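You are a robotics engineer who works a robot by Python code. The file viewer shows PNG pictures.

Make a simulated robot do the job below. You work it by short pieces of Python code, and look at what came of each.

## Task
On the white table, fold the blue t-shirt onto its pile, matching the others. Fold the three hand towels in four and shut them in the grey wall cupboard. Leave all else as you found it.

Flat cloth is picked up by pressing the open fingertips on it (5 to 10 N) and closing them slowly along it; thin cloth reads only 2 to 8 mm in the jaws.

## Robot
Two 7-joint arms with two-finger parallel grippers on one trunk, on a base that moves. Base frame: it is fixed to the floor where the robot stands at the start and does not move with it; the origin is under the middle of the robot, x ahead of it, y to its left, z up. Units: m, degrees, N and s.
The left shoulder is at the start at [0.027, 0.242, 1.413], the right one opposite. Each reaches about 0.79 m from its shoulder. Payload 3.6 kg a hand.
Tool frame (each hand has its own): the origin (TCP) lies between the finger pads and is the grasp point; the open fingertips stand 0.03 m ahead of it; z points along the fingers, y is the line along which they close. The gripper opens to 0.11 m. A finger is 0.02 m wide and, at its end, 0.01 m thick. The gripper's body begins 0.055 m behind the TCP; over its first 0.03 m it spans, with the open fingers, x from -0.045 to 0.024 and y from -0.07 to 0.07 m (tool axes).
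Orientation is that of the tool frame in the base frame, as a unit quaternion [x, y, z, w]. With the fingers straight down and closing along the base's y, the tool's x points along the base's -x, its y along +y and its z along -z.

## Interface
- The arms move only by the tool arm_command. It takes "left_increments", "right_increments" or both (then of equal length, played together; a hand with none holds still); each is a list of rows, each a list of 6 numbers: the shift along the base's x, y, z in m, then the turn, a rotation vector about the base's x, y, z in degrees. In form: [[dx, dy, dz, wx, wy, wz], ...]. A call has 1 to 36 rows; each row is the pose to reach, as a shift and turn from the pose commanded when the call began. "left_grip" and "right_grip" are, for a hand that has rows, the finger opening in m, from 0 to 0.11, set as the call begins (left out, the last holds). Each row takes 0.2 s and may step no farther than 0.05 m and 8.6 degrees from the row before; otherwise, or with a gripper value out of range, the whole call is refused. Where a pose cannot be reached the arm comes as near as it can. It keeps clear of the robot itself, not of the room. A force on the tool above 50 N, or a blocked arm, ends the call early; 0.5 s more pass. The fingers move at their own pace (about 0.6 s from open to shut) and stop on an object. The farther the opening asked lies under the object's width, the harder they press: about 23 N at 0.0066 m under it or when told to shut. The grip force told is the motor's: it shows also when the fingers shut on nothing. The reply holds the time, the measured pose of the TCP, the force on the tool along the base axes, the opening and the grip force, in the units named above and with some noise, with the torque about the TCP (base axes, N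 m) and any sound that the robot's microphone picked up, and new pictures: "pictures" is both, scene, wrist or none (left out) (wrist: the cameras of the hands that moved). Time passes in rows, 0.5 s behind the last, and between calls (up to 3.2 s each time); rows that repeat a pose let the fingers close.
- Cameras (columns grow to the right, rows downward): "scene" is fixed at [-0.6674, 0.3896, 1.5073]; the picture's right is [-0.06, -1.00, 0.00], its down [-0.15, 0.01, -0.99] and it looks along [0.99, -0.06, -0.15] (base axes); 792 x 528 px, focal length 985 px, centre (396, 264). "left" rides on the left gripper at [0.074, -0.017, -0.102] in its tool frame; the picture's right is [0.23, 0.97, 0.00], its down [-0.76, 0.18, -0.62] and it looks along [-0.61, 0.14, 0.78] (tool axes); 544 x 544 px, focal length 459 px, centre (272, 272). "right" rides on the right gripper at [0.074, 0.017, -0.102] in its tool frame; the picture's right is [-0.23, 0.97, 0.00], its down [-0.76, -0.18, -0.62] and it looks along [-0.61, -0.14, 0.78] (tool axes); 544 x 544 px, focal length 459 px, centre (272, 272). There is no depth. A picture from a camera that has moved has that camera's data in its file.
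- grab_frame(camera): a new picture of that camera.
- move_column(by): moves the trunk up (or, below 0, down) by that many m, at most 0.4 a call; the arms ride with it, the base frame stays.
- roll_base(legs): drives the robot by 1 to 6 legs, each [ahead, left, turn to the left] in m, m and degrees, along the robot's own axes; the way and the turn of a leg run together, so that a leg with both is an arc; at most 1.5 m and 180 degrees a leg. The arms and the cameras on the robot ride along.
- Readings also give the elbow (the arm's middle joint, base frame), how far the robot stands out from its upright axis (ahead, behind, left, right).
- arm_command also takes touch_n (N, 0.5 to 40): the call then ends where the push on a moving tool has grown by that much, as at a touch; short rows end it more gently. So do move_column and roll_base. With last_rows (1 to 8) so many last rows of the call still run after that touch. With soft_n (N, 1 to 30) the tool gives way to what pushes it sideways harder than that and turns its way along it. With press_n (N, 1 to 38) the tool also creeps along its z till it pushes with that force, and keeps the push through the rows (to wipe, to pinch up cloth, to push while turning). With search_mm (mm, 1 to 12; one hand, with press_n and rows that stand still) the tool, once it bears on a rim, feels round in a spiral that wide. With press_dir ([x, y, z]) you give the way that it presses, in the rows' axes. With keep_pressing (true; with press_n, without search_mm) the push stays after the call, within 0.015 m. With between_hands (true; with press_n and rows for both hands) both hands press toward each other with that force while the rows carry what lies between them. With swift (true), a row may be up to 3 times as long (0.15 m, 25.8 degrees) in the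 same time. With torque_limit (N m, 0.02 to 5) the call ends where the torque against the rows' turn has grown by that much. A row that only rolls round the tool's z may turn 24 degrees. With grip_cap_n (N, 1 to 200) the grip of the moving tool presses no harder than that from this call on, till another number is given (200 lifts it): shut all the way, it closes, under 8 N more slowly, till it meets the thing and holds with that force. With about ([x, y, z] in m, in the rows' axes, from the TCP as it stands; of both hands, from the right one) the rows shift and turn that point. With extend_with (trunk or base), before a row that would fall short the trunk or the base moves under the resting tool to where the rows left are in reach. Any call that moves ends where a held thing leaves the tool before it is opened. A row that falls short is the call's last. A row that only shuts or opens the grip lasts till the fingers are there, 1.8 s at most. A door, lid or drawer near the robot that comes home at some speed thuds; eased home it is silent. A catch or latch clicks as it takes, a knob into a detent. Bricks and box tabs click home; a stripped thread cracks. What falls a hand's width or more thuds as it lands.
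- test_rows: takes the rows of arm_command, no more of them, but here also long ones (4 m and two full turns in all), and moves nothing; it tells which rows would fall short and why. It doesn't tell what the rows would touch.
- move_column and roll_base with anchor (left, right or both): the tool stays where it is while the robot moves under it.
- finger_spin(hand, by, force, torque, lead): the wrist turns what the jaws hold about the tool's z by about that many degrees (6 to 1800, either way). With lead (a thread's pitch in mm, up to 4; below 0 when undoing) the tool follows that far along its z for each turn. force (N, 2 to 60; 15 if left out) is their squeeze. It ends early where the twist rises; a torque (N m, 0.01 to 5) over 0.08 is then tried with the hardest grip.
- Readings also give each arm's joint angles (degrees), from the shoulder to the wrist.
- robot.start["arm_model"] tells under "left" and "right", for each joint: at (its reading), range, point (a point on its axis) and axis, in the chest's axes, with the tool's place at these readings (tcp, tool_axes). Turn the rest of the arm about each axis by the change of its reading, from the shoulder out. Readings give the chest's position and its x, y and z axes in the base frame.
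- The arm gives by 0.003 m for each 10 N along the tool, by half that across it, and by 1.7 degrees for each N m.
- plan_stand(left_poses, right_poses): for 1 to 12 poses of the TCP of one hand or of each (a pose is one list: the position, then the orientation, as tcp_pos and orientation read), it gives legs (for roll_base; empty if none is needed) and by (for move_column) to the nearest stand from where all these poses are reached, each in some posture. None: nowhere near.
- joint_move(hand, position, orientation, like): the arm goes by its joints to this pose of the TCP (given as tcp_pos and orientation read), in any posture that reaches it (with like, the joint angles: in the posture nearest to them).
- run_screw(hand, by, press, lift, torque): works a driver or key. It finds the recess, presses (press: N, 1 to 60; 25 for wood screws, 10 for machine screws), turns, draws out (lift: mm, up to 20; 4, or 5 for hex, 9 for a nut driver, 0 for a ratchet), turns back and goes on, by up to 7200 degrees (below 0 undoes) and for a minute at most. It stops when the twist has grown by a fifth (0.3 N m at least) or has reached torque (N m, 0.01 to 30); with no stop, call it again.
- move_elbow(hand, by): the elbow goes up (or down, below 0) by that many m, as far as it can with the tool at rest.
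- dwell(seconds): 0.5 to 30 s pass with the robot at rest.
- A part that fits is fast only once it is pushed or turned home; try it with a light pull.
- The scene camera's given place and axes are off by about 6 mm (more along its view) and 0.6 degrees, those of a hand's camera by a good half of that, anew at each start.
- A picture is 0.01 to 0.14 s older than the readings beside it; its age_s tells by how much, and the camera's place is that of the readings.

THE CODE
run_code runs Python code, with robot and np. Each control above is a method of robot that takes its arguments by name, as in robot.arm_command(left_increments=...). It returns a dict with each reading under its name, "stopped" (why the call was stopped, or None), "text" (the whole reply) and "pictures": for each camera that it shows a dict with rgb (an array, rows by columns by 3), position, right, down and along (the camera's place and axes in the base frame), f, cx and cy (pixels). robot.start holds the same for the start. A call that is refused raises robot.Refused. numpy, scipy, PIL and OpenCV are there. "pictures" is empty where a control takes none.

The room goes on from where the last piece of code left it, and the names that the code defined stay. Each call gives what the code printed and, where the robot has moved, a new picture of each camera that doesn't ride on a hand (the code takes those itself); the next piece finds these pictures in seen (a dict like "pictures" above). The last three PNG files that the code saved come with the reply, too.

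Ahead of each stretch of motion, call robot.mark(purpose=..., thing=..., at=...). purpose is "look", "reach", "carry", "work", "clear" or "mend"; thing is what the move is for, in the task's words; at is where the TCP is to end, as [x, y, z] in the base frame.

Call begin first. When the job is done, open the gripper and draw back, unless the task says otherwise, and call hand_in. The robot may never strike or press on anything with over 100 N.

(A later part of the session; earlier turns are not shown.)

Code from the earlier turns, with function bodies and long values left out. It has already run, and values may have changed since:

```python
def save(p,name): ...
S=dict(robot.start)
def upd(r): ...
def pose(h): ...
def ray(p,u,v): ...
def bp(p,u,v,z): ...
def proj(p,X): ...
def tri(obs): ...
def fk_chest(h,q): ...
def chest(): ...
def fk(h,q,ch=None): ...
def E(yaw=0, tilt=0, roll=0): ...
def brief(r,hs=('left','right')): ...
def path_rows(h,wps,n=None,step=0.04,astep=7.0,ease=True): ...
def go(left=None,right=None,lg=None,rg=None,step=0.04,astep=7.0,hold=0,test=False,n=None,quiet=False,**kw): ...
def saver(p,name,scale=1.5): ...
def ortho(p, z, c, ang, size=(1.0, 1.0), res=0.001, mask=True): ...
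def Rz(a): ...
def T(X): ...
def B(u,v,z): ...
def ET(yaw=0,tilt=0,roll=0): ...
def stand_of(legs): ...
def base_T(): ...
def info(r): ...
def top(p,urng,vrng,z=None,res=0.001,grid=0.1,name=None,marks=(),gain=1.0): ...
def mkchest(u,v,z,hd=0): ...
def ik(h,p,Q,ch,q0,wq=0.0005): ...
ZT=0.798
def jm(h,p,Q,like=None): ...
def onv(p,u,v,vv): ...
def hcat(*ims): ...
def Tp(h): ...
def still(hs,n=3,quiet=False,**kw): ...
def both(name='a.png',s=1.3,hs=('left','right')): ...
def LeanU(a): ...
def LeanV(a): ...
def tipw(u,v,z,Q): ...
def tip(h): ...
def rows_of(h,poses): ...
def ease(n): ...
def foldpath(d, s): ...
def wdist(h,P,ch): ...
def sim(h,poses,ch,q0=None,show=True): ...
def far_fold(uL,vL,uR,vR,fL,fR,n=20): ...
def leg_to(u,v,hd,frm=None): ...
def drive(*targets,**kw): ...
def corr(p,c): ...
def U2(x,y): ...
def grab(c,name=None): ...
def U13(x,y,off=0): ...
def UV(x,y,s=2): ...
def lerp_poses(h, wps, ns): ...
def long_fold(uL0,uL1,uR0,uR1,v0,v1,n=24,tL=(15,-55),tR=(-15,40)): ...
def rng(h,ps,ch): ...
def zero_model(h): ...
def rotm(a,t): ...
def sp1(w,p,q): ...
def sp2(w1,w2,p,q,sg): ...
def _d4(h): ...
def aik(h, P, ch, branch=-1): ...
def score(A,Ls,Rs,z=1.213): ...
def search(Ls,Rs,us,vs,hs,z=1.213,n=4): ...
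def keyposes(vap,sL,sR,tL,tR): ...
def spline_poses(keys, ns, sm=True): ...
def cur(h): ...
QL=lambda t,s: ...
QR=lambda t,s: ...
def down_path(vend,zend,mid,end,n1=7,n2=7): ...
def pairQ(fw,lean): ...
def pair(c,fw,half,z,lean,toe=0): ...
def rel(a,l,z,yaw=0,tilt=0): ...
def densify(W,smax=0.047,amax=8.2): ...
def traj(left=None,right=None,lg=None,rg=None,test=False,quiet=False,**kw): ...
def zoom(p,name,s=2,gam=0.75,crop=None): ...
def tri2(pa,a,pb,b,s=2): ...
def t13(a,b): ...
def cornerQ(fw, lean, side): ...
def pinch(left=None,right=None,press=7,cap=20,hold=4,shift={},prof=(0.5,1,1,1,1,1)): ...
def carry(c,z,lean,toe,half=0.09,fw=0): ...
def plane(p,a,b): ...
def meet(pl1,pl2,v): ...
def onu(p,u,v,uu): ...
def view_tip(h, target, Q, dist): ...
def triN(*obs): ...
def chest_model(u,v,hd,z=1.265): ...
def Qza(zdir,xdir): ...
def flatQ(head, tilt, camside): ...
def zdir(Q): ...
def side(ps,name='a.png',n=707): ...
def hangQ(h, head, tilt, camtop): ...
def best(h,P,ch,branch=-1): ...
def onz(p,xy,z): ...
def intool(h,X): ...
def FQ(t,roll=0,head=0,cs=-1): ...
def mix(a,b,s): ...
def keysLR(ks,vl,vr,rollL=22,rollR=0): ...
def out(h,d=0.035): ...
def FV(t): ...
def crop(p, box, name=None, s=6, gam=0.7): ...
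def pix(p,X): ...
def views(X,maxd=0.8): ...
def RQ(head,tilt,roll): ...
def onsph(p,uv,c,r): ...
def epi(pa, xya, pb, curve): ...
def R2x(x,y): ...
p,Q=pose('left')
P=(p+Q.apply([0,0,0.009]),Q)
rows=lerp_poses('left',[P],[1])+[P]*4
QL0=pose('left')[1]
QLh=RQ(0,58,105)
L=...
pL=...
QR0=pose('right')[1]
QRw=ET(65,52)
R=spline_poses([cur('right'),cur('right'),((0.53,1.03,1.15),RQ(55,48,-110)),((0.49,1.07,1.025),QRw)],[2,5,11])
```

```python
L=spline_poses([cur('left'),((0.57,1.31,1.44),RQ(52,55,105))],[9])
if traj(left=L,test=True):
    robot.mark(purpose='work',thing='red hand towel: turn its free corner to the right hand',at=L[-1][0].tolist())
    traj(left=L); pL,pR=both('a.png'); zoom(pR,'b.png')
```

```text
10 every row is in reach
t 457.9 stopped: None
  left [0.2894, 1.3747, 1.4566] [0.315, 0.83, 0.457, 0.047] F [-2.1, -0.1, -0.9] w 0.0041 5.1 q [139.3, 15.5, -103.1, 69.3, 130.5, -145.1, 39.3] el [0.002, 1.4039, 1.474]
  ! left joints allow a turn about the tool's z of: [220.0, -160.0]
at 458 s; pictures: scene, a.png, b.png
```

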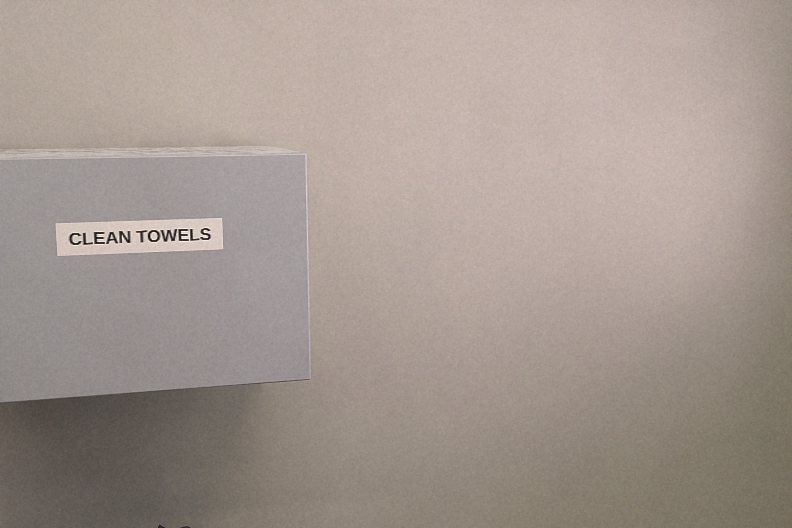

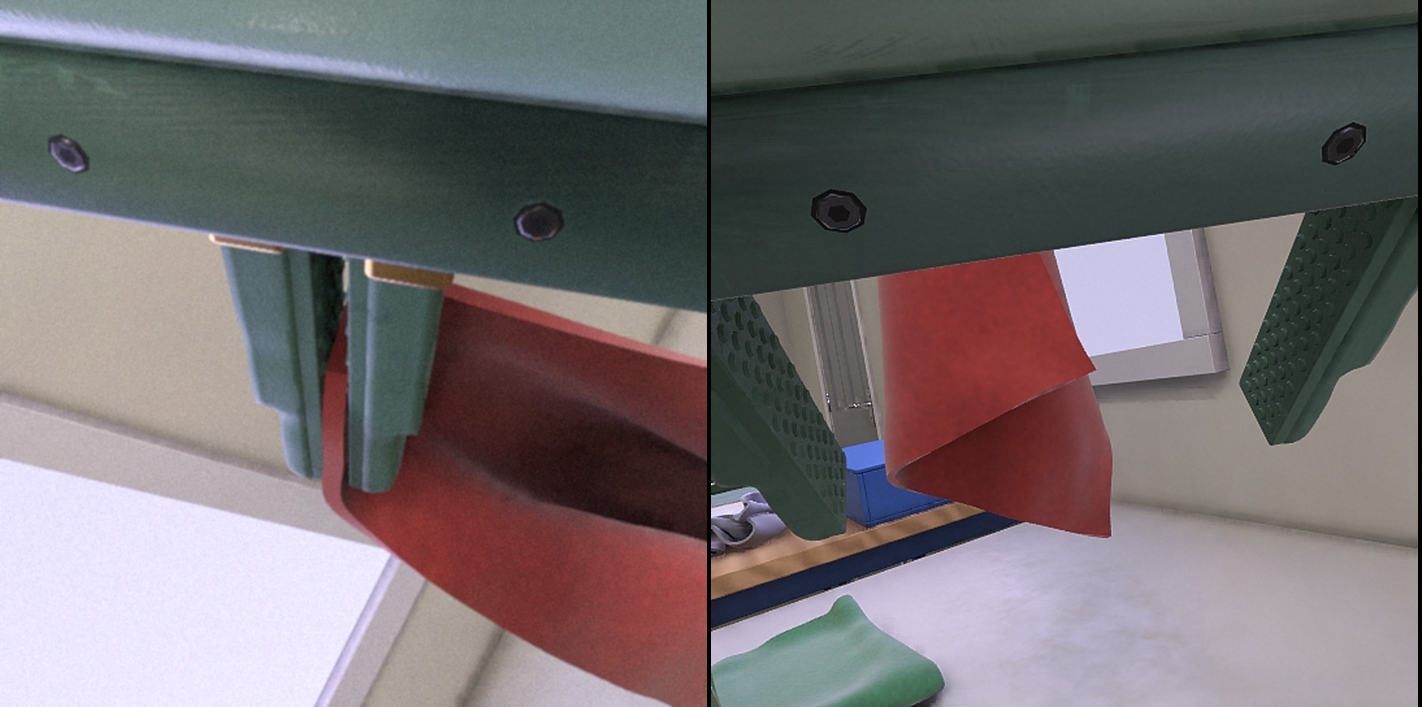

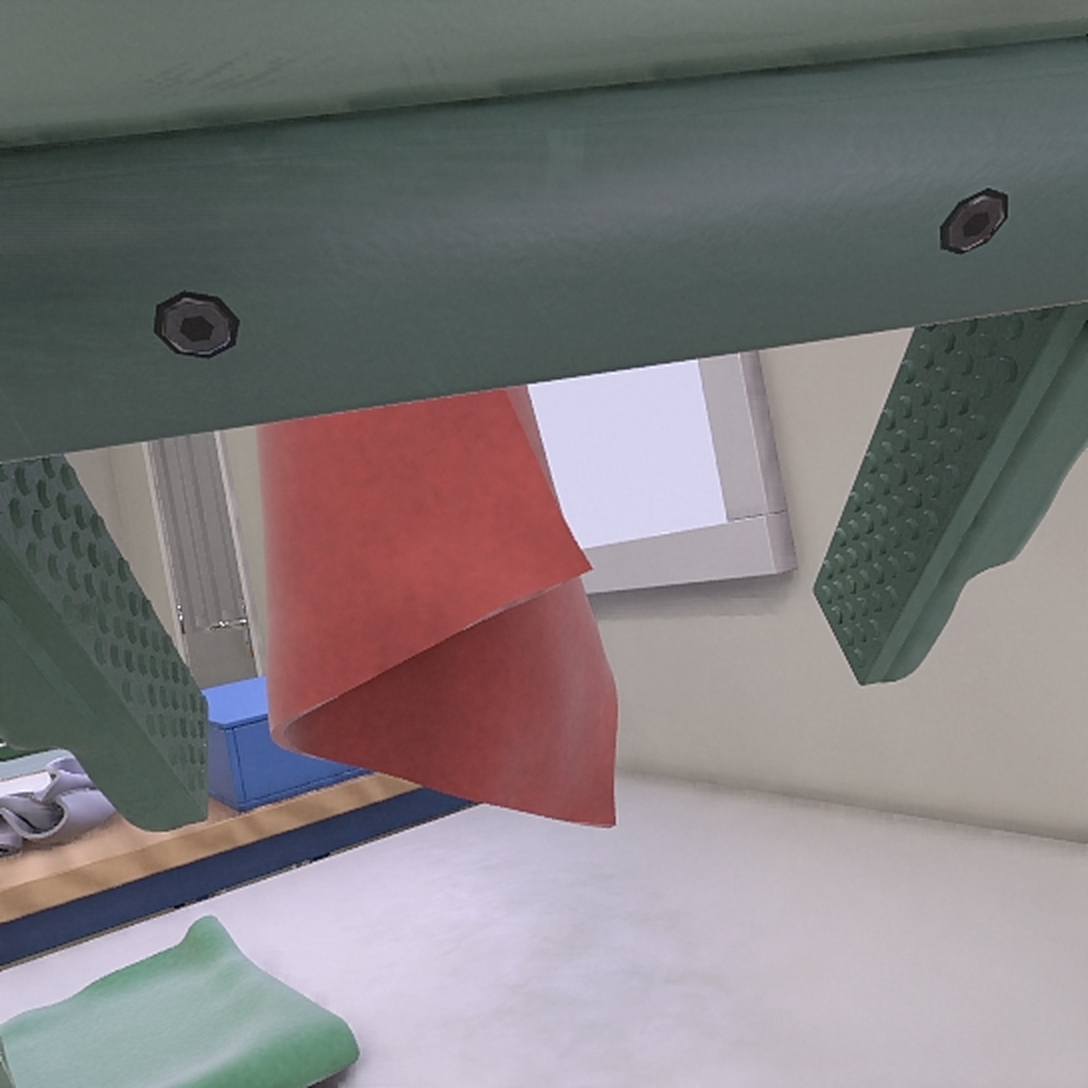

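```python
print([onsph(pR,UV(592,569),tip('left'),r) for r in (0.42,0.43,0.44)])
L=spline_poses([cur('left'),((0.565,1.32,1.44),RQ(18,57,105))],[7])
R=spline_poses([cur('right'),((0.515,1.10,1.03),ET(82,55))],[7])
if traj(L,R,test=True):
    robot.mark(purpose='reach',thing='red hand towel, other corner of the long edge',at=B(0.52,1.22,1.03).tolist())
    traj(L,R); pR=grab('right'); zoom(pR,'b.png')
```

```text
[[array([0.593, 1.191, 1.037]), array([0.672, 1.302, 1.032])], [array([0.566, 1.154, 1.039]), array([0.699, 1.339, 1.03 ])], [array([0.546, 1.127, 1.04 ]), array([0.718, 1.366, 1.029])]]
8 every row is in reach
t 463.9 stopped: None
  left [0.271, 1.3936, 1.4574] [0.539, 0.694, 0.441, 0.184] F [-1.1, 0.4, -1.5] w 0.0041 5.6 q [127.2, 36.8, -76.8, 94.6, 108.5, -128.2, 5.1] el [-0.0231, 1.5099, 1.412]
  right [0.2886, 1.1554, 1.0472] [0.645, -0.608, -0.337, -0.317] F [-1.0, 0.7, 0.1] w 0.0998 0.0 q [55.8, 26.7, -53.4, 93.6, 104.0, -68.6, -16.8] el [0.1451, 0.7609, 1.0949]
  ! left joints allow a turn about the tool's z of: [190.0, -170.0]
  ! right joints allow a turn about the tool's z of: [240.0, -160.0]
at 464 s; pictures: scene, b.png
```

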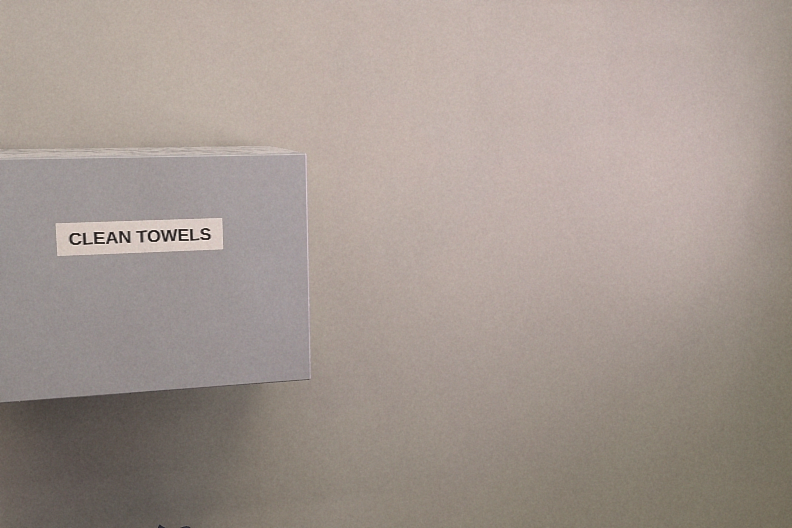

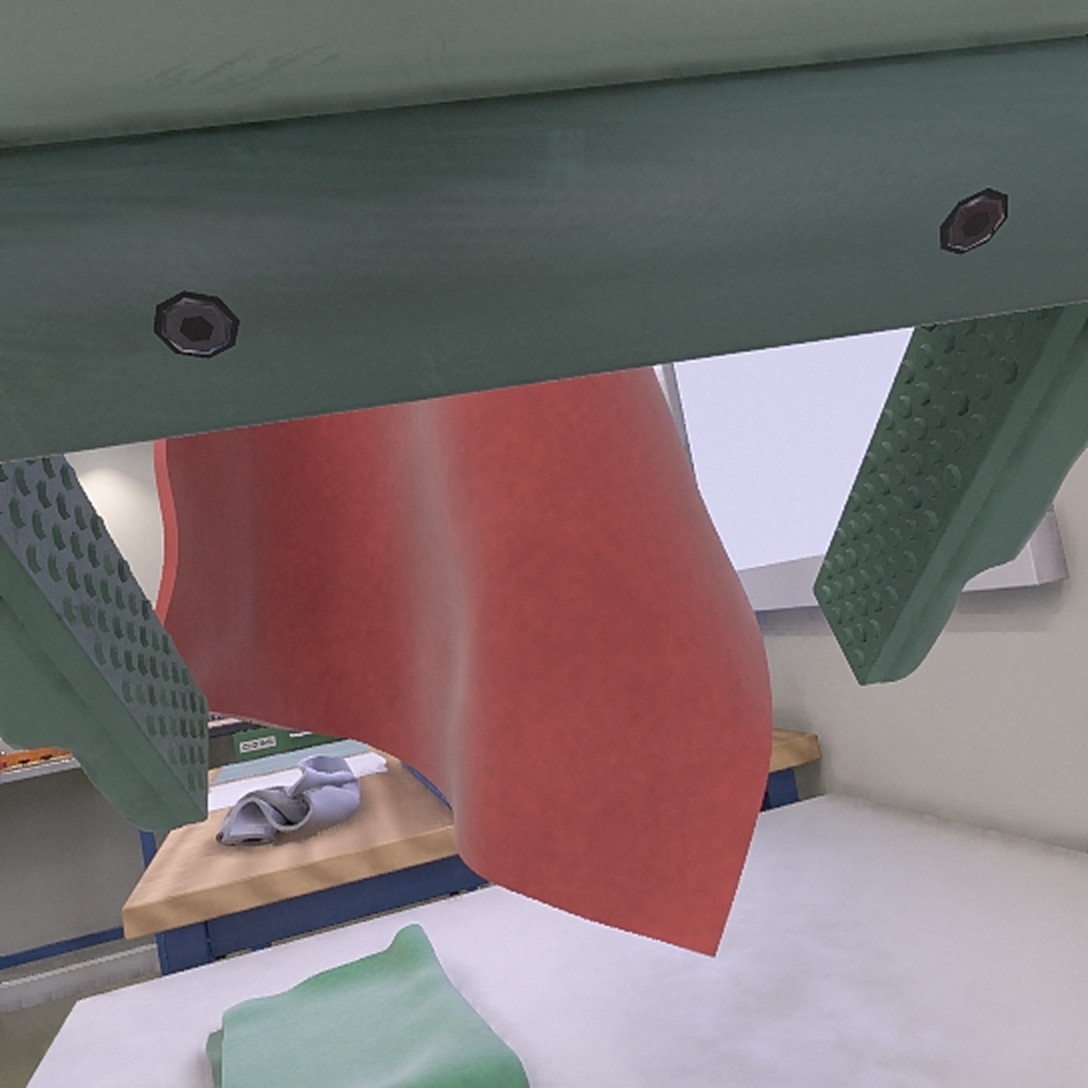

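```python
pRe=pR
print([onsph(pR,UV(140,690),tip('left'),r) for r in (0.41,0.42,0.43,0.44)])
print(T(pR['position']),[onv(pR,*UV(163,600),v) for v in (1.18,1.22,1.26,1.30)])
print('thickness px 14 -> dist',0.004*918/14)
```

```text
[None, None, [array([0.44 , 1.227, 1.04 ]), array([0.421, 1.36 , 1.038])], [array([0.447, 1.18 , 1.041]), array([0.414, 1.407, 1.037])]]
[0.479 0.959 1.045] [array([0.455, 1.18 , 1.06 ]), array([0.45 , 1.22 , 1.063]), array([0.446, 1.26 , 1.065]), array([0.441, 1.3  , 1.068])]
thickness px 14 -> dist 0.2622857142857143
at 464 s; pictures: none, as the robot has not moved
```

```python
R=spline_poses([cur('right'),((0.41,1.135,1.045),ET(62,62))],[6])
if traj(right=R,test=True):
    traj(right=R,rg=0.085); pR=grab('right'); zoom(pR,'b.png')
```

```text
7 every row is in reach
t 469.3 stopped: None
  right [0.1691, 1.1686, 1.0591] [-0.511, 0.688, 0.308, 0.414] F [-0.9, 0.6, 0.3] w 0.0847 0.0 q [37.1, 26.7, -53.9, 129.0, 53.7, -68.0, 31.7] el [0.0792, 0.7482, 1.0272]
  ! right joints allow a turn about the tool's z of: [160.0, -330.0]
at 470 s; pictures: scene, b.png
```

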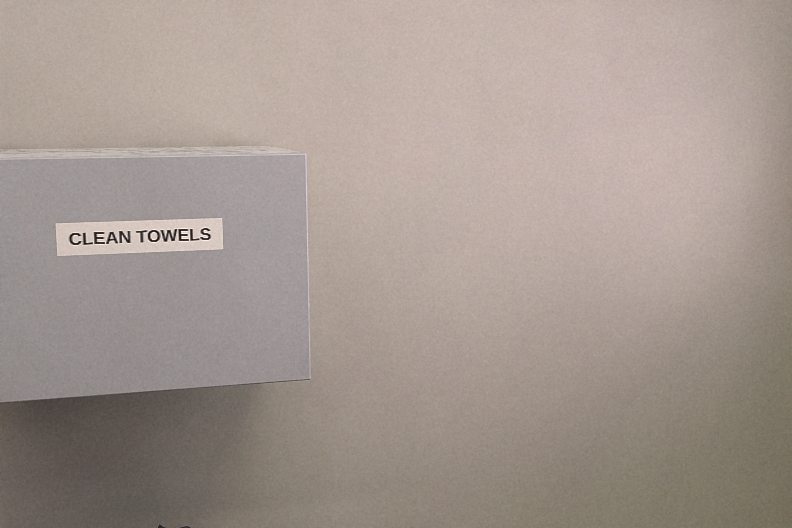

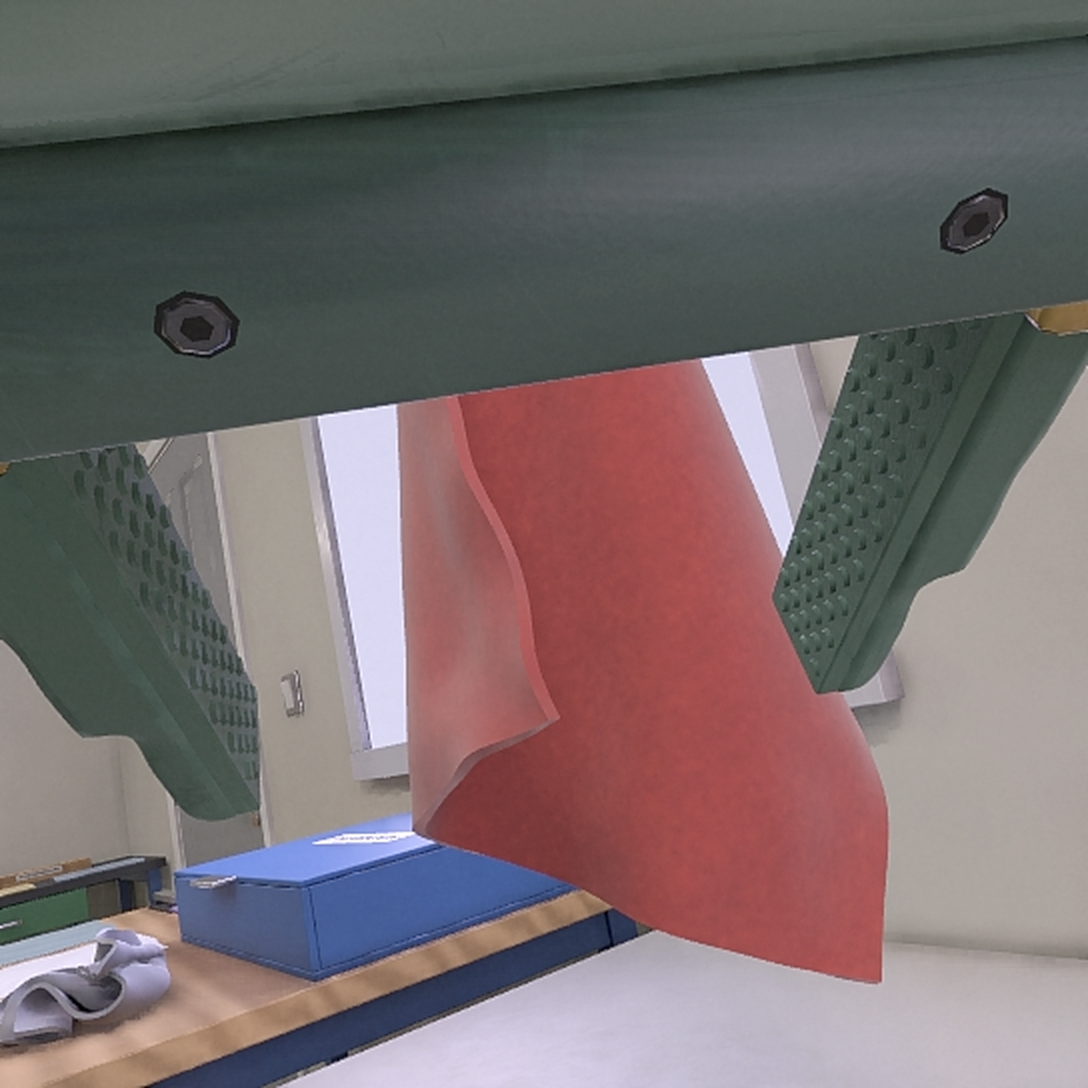

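```python
pRf=pR
le=[(556,718),(532,672),(522,590),(497,520),(462,440),(453,398)]
for xy in ((161,610),(171,545),(159,470)): print(epi(pRe,xy,pRf,le))
print('R2',triN((pRe,(716,956)),(pRf,(881,983))))
print([onv(pR,*UV(556,718),v) for v in (1.18,1.20,1.22,1.24,1.26)])
```

```text
(array([0.452, 1.196, 1.059]), array([528., 641.]), [[-0.1, -0.3], [0.1, 0.3]])
(array([0.456, 1.201, 1.074]), array([519., 580.]), [[-0.1, -0.3], [0.1, 0.3]])
(array([0.456, 1.206, 1.094]), array([492., 509.]), [[-0.1, -0.2], [0.1, 0.2]])
R2 (array([0.589, 1.231, 0.928]), [[1.2, 4.9], [-2.2, -4.5]])
[array([0.444, 1.18 , 1.04 ]), array([0.458, 1.2  , 1.039]), array([0.473, 1.22 , 1.039]), array([0.487, 1.24 , 1.039]), array([0.501, 1.26 , 1.038])]
at 470 s; pictures: none, as the robot has not moved
```

```python
Qg=ET(76,78)
R=spline_poses([cur('right'),((0.451,1.205,1.044),Qg)],[6])
if traj(right=R,test=True):
    traj(right=R,rg=0.055,quiet=True); pR=grab('right'); zoom(pR,'b.png')
```

```text
7 every row is in reach
at 472 s; pictures: scene, b.png
```

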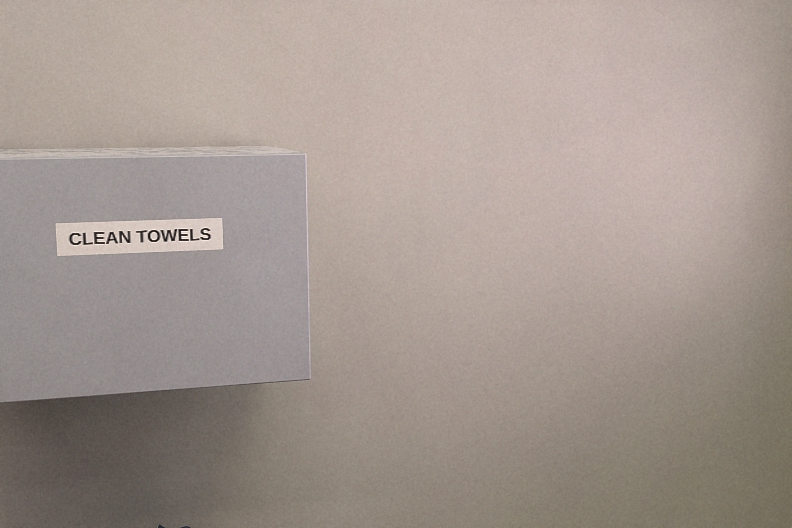

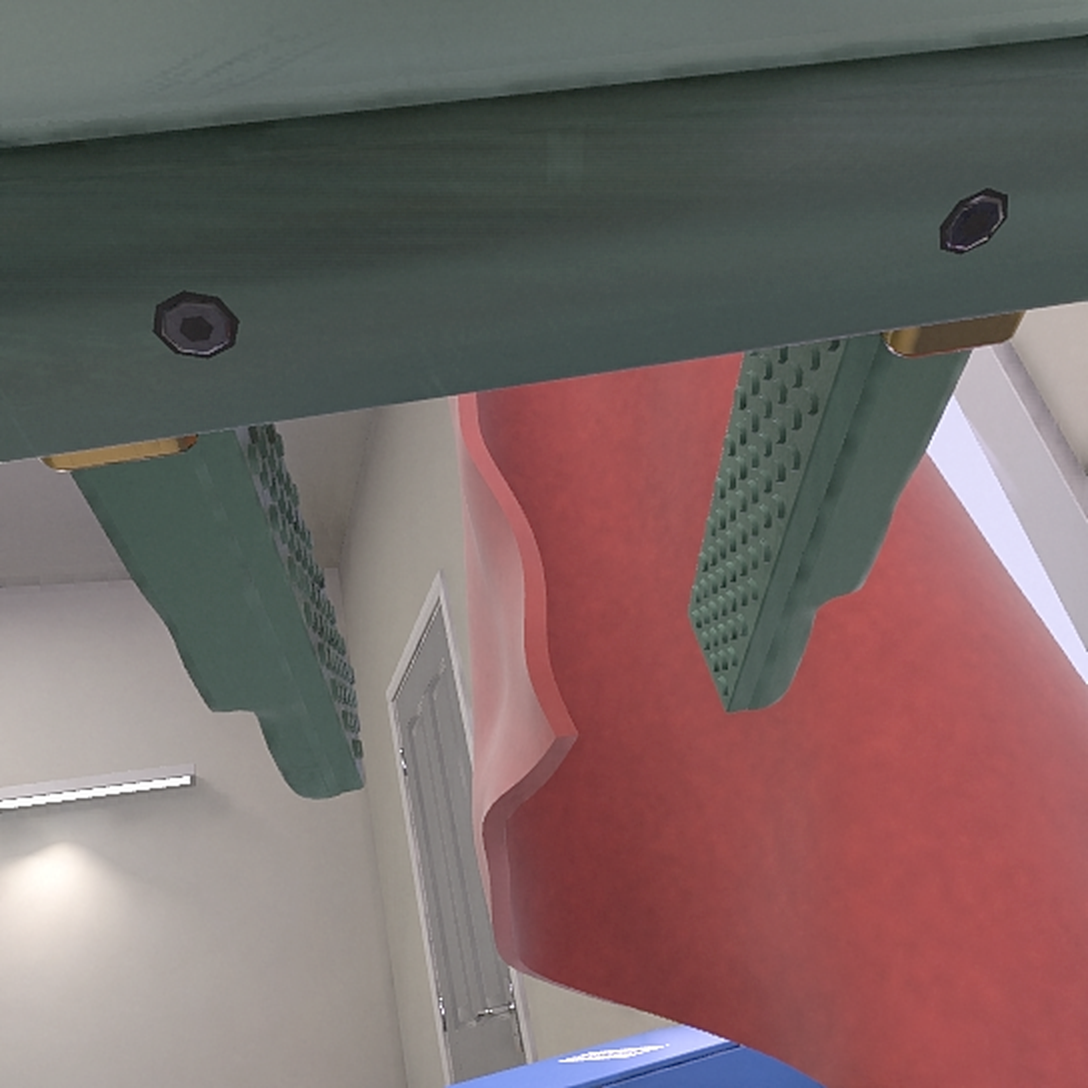

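```python
c,e=triN((pRf,(554,718)),(pR,(568,735))); ct=intool('right',c); print(c,e,ct)
p,Q=pose('right'); adv=float(np.clip(ct[2]-0.005,0.012,0.035)); P=(p+Q.apply([float(np.clip(ct[0]-0.008,-0.006,0.006)),0.0,adv]),Q); print(adv)
traj(right=lerp_poses('right',[P],[2]),rg=0.04,quiet=True)
still(['right'],3,right_grip=0.0); pR=grab('right'); zoom(pR,'b.png'); print(tip('left'),tip('right'),np.linalg.norm(tip('left')-tip('right')),S['left_finger_force'])
```

```text
[0.457 1.203 1.037] [[3.3, -4.6], [-4.8, 7.5]] [ 0.006 -0.006  0.03 ]
0.025240086605253974
t 476.0 stopped: None
  right [0.2041, 1.2666, 1.0473] [-0.538, 0.563, 0.434, 0.454] F [-1.2, 0.8, -0.4] w 0.0029 23.1 q [46.7, 17.3, -63.0, 99.9, 75.0, -31.4, -13.6] el [0.1131, 0.807, 1.043]
  ! right joints allow a turn about the tool's z of: [200.0, -360.0]
[0.565 1.32  1.441] [0.458 1.23  1.041] 0.4241476020095994 5.4
at 476 s; pictures: scene, b.png
```

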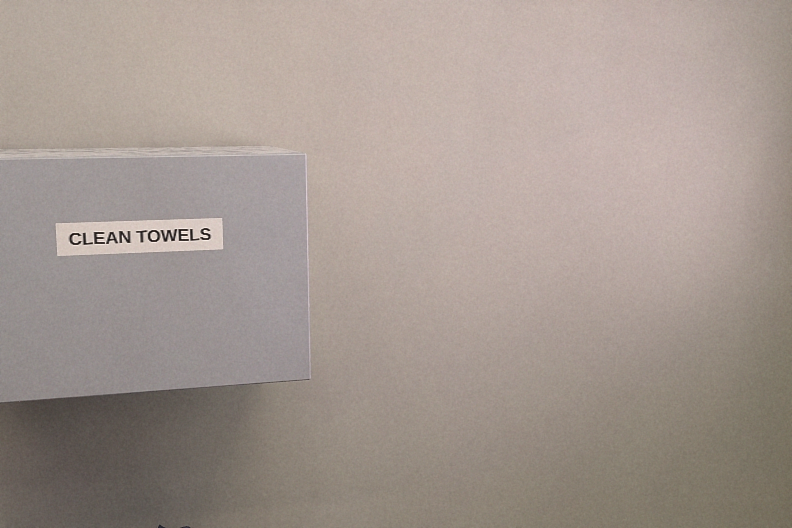

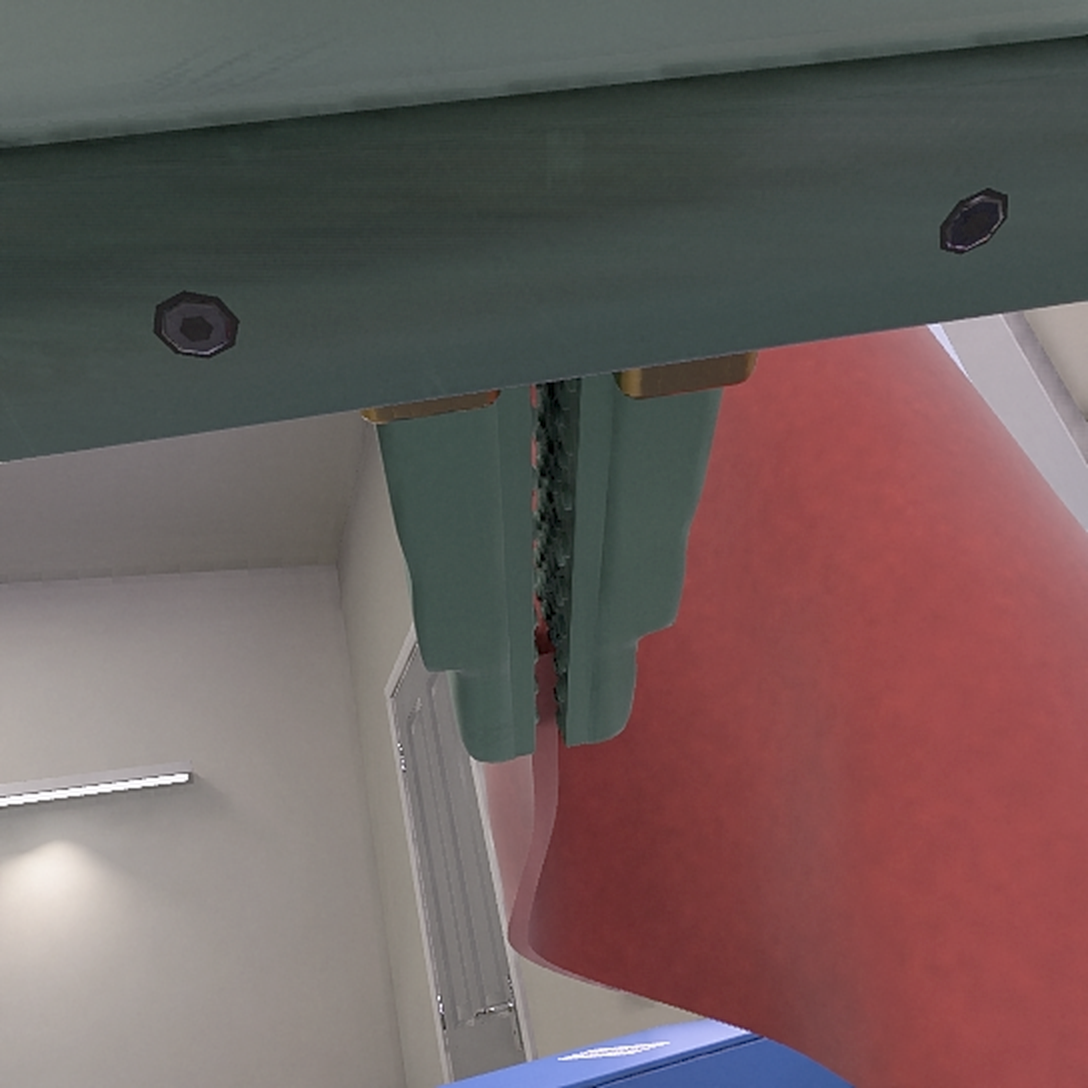

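```python
def corner(h,depth,x):
    Q=pose(h)[1]; return tip(h)+T(Q.apply([x,0,-depth]))
Lr=np.linalg.norm(corner('left',0.035,0.012)-corner('right',0.017,0.006)); print('edge about',Lr)
QL0=pose('left')[1]; QR0=pose('right')[1]
def FL(t): return flatQ(0,t,1)
def FR(t): return flatQ(0,t,-1)
L=spline_poses([cur('left'),((0.53,1.33,1.39),mix(QL0,FL(25),0.35)),((0.485,1.30,1.17),FL(25))],[7,9])
R=spline_poses([cur('right'),((0.47,1.07,1.135),mix(QR0,FR(25),0.5)),((0.485,0.885,1.17),FR(25))],[7,9])
print([round(float(np.linalg.norm((a[0]+0.03*a[1].apply([0,0,1]))-(b[0]+0.03*b[1].apply([0,0,1])))),3) for a,b in zip(L,R)])
if traj(L,R,test=True):
    robot.mark(purpose='work',thing='red hand towel: spread its long edge',at=L[-1][0].tolist())
    traj(L,R)
    robot.mark(purpose='carry',thing='red hand towel to the front of the table',at=B(0.38,1.36,1.19).tolist())
    drive((-0.10,1.135,0))
    pL,pR=both('a.png'); print(tip('left'),tip('right'))
```

```text
edge about 0.4458224669470761
[0.418, 0.405, 0.393, 0.383, 0.375, 0.37, 0.368, 0.37, 0.372, 0.373, 0.375, 0.378, 0.382, 0.389, 0.398, 0.409, 0.415]
17 every row is in reach
t 482.7 stopped: None
  left [0.2058, 1.3672, 1.1963] [0.618, 0.755, 0.168, 0.14] F [0.0, 0.2, -1.3] w 0.0041 5.7 q [104.8, 52.8, -80.8, 119.8, 117.0, -111.8, 12.4] el [-0.0499, 1.5731, 1.3041]
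  right [0.2885, 0.9605, 1.1971] [0.756, -0.617, 0.136, -0.168] F [-0.3, 0.8, 0.3] w 0.0026 22.9 q [102.1, 47.9, -77.4, 119.3, 118.2, -116.7, 18.7] el [0.156, 0.6691, 1.2982]
  ! left joints allow a turn about the tool's z of: [210.0, -170.0]
  ! right joints allow a turn about the tool's z of: [160.0, -210.0]
t 484.6 stopped: None
  left [0.0933, 1.4008, 1.1965] [0.618, 0.756, 0.167, 0.139] F [-0.2, 0.8, -1.6] w 0.0041 6.0 q [104.9, 52.8, -80.8, 119.8, 117.1, -111.8, 12.4] el [-0.163, 1.606, 1.3039]
  right [0.1765, 0.9944, 1.1962] [0.756, -0.617, 0.136, -0.168] F [-0.2, 0.5, -0.2] w 0.0026 23.2 q [102.0, 47.9, -77.4, 119.2, 118.0, -116.6, 18.6] el [0.0439, 0.7021, 1.2979]
base (array([-0.097,  1.131]), 0.0) stands out [0.5, 0.3, 0.54, 0.52]
[0.381 1.355 1.169] [0.382 0.94  1.169]
at 485 s; pictures: scene, a.png
```

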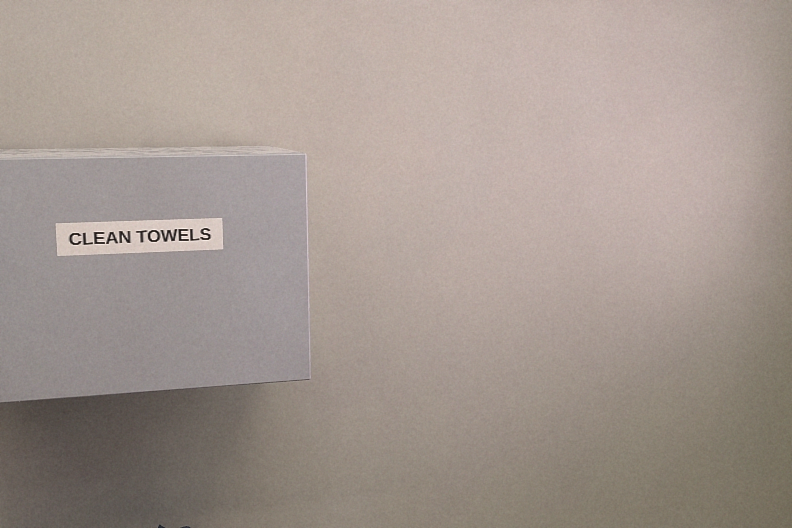

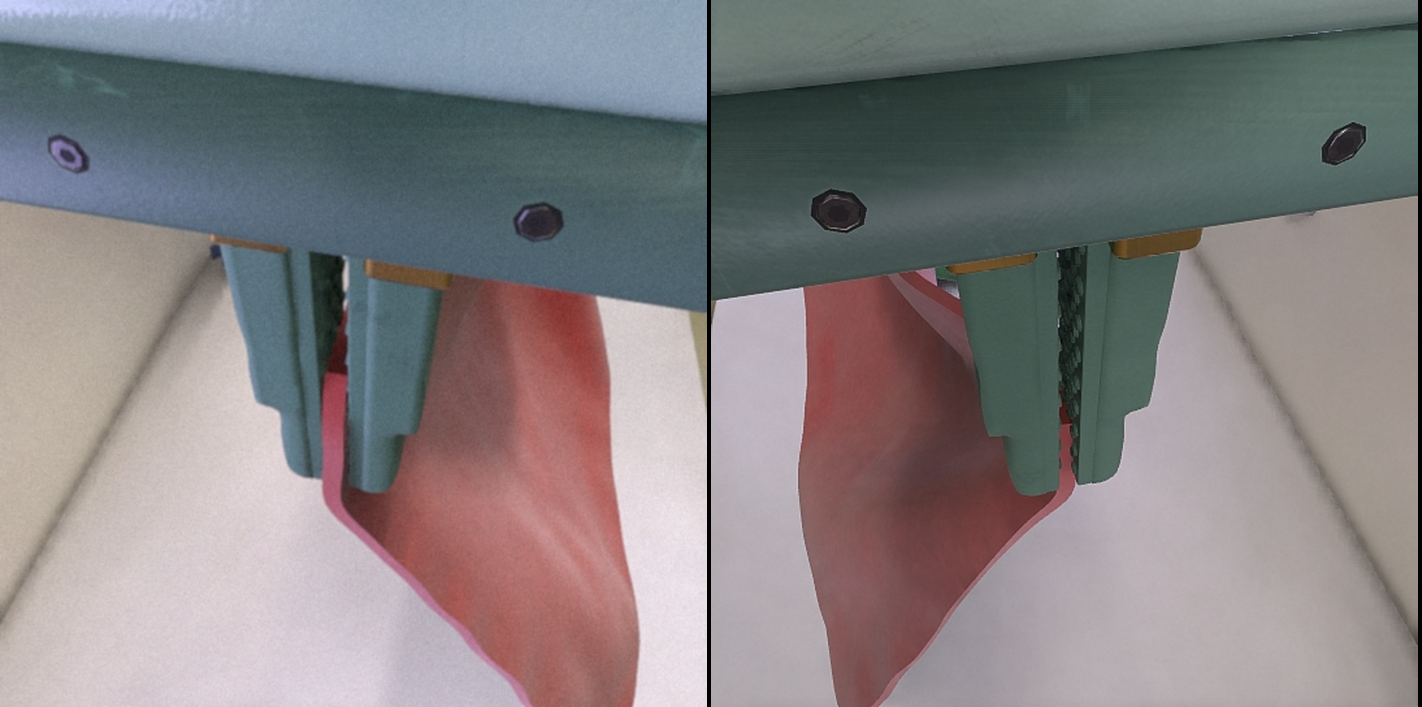

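```python
p,Q=pose('right')
robot.mark(purpose='work',thing='red hand towel: draw the edge taut',at=(p+B(0,-0.025,0)).tolist())
rows=[[*B(0,-0.0025*i,0),0,0,0] for i in range(1,19)]
r=upd(robot.arm_command(right_increments=rows,touch_n=1.3)); brief(r,['left','right']); print(tip('left'),tip('right'))
pL,pR=both('a.png')
```

```text
t 489.4 stopped: stopped in row 18 (right hand): the force on the tool changed by as much as was asked; the commanded pose now lies on the row's line, as far along as the tool got
  left [0.0928, 1.4008, 1.1967] [0.618, 0.756, 0.167, 0.14] F [-0.3, -0.7, -1.4] w 0.0041 5.0 q [104.8, 52.8, -80.7, 119.7, 117.1, -111.8, 12.4] el [-0.163, 1.606, 1.3039]
  right [0.1832, 0.957, 1.1954] [0.756, -0.617, 0.136, -0.168] F [-0.3, 1.7, -0.1] w 0.0026 23.2 q [100.3, 54.4, -75.4, 120.1, 117.8, -115.5, 12.4] el [0.0249, 0.6731, 1.289]
  ! right joints allow a turn about the tool's z of: [170.0, -210.0]
  ! stopped in row 18 (right hand): the force on the tool changed by as much as was asked; the commanded pose now lies on the row's line, as far along as the tool got
[0.381 1.355 1.17 ] [0.381 0.902 1.168]
at 490 s; pictures: scene, a.png
```

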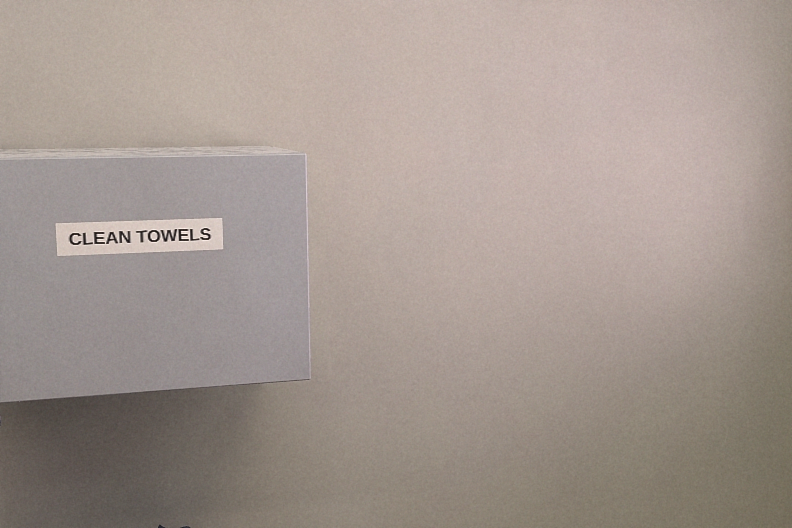

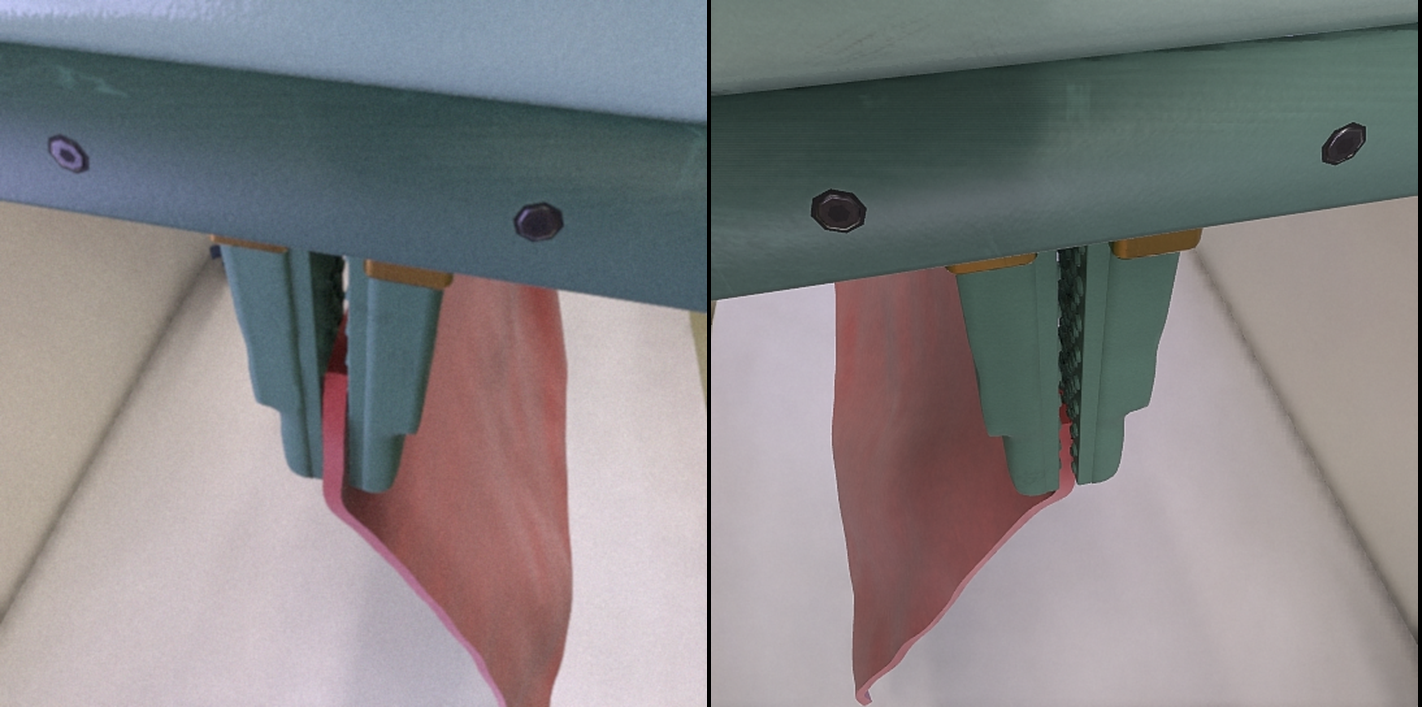

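```python
def keys2(ks,vl,vr,dzl=0,dzr=0):
    return ([cur('left')]+[((u,vl,z+dzl),FL(t)) for u,z,t in ks],[cur('right')]+[((u,vr,z+dzr),FR(t)) for u,z,t in ks])
vl,vr=1.353,0.904
KL,KR=keys2([(0.39,1.11,22),(0.435,1.065,18),(0.565,0.942,15)],vl,vr,dzl=-0.013)
L=spline_poses(KL,[3,3,9]); R=spline_poses(KR,[3,3,9])
KL2=[KL[-1],((0.505,vl,0.885-0.013),FL(8))]; KR2=[KR[-1],((0.505,vr,0.885),FR(8))]
L+=spline_poses(KL2,[5]); R+=spline_poses(KR2,[5])
if traj(L,R,test=True):
    robot.mark(purpose='work',thing='red hand towel: first fold',at=tipw(0.44,vl,0.82,FL(48))[0].tolist())
    traj(L,R); pL,pR=both('a.png')
```

```text
22 every row is in reach
t 495.6 stopped: None
  left [0.2232, 1.4253, 0.9017] [0.632, 0.772, 0.053, 0.044] F [-0.1, -0.1, -0.9] w 0.0041 5.1 q [72.1, 25.5, -80.3, 59.2, 93.0, -86.1, -30.6] el [-0.0739, 1.4991, 1.1531]
  right [0.3116, 0.9852, 0.9154] [0.772, -0.631, 0.045, -0.055] F [-0.1, 0.5, 0.0] w 0.0026 22.7 q [70.7, 28.0, -75.4, 62.5, 91.9, -90.3, -29.2] el [0.0629, 0.7989, 1.1509]
  ! left joints allow a turn about the tool's z of: [140.0, -200.0]
  ! right joints allow a turn about the tool's z of: [200.0, -140.0]
at 496 s; pictures: scene, a.png
```

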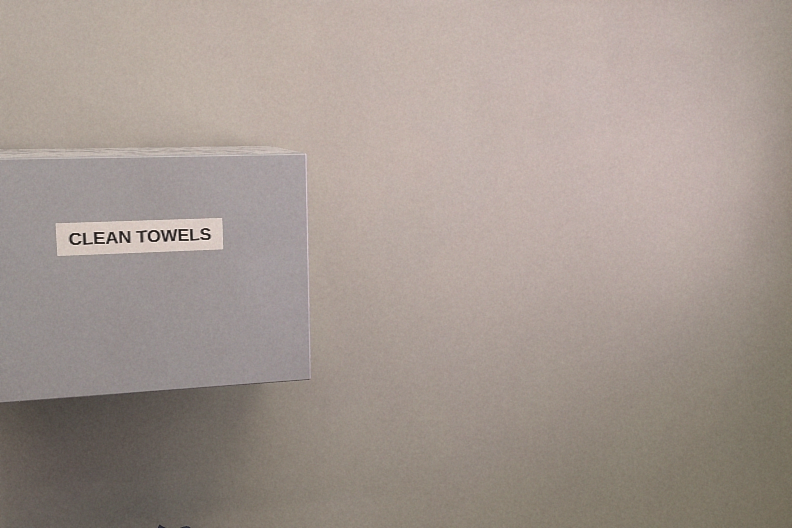

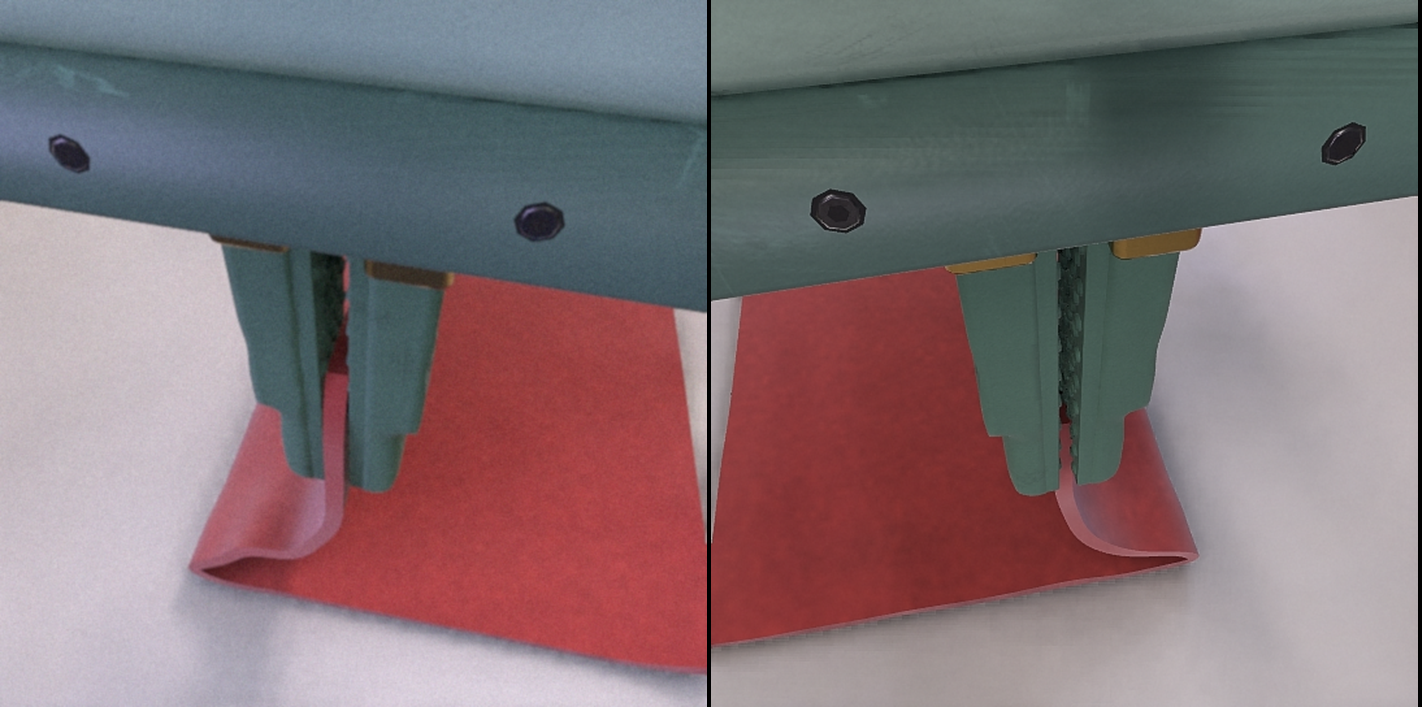

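```python
def isect(a,b,c,d):
    a,b,c,d=[np.array(x[:2]) for x in (a,b,c,d)]; t=np.linalg.solve(np.array([b-a,c-d]).T,c-a); return a+t[0]*(b-a)
Lp=lambda x,y,z=0.003:T(bp(pL,*U13(x,y),ZT+z)); Rp=lambda x,y,z=0.003:T(bp(pR,*U13(x,y,off=711),ZT+z))
print('L edge',Lp(673,310),Lp(706,535),'side',Lp(300,597),Lp(700,668),'corner',isect(Lp(673,310),Lp(706,535),Lp(300,597),Lp(700,668)),'fold',Lp(190,567,0.01))
print('R edge',Rp(743,297),Rp(713,530),'side',Rp(1100,580),Rp(715,641),'corner',isect(Rp(743,297),Rp(713,530),Rp(1100,580),Rp(715,641)),'fold',Rp(1198,556,0.01))
print(tip('left'),tip('right'))
```

```text
L edge [0.403 1.229 0.801] [0.402 1.328 0.801] side [0.527 1.371 0.801] [0.409 1.368 0.801] corner [0.402 1.368] fold [0.565 1.37  0.808]
R edge [0.402 1.053 0.801] [0.403 0.939 0.801] side [0.531 0.898 0.801] [0.408 0.902 0.801] corner [0.403 0.902] fold [0.567 0.898 0.808]
[0.505 1.353 0.872] [0.504 0.904 0.886]
at 496 s; pictures: none, as the robot has not moved
```

```python
L=spline_poses([cur('left'),((0.452,1.356,0.858),FL(28)),((0.431,1.356,0.821),FL(48))],[5,4])
R=spline_poses([cur('right'),((0.440,0.908,0.865),FR(28)),((0.417,0.908,0.821),FR(48))],[5,4])
if traj(L,R,test=True):
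    traj(L,R,quiet=True); pL,pR=both('a.png')
    print('L corner',Lp(0,0) if 0 else '',S['left_contact_force'],S['right_contact_force'])
```

```text
10 every row is in reach
L corner  [-0.6, 0.6, -1.0] [-0.4, 0.9, -0.3]
at 499 s; pictures: scene, a.png
```

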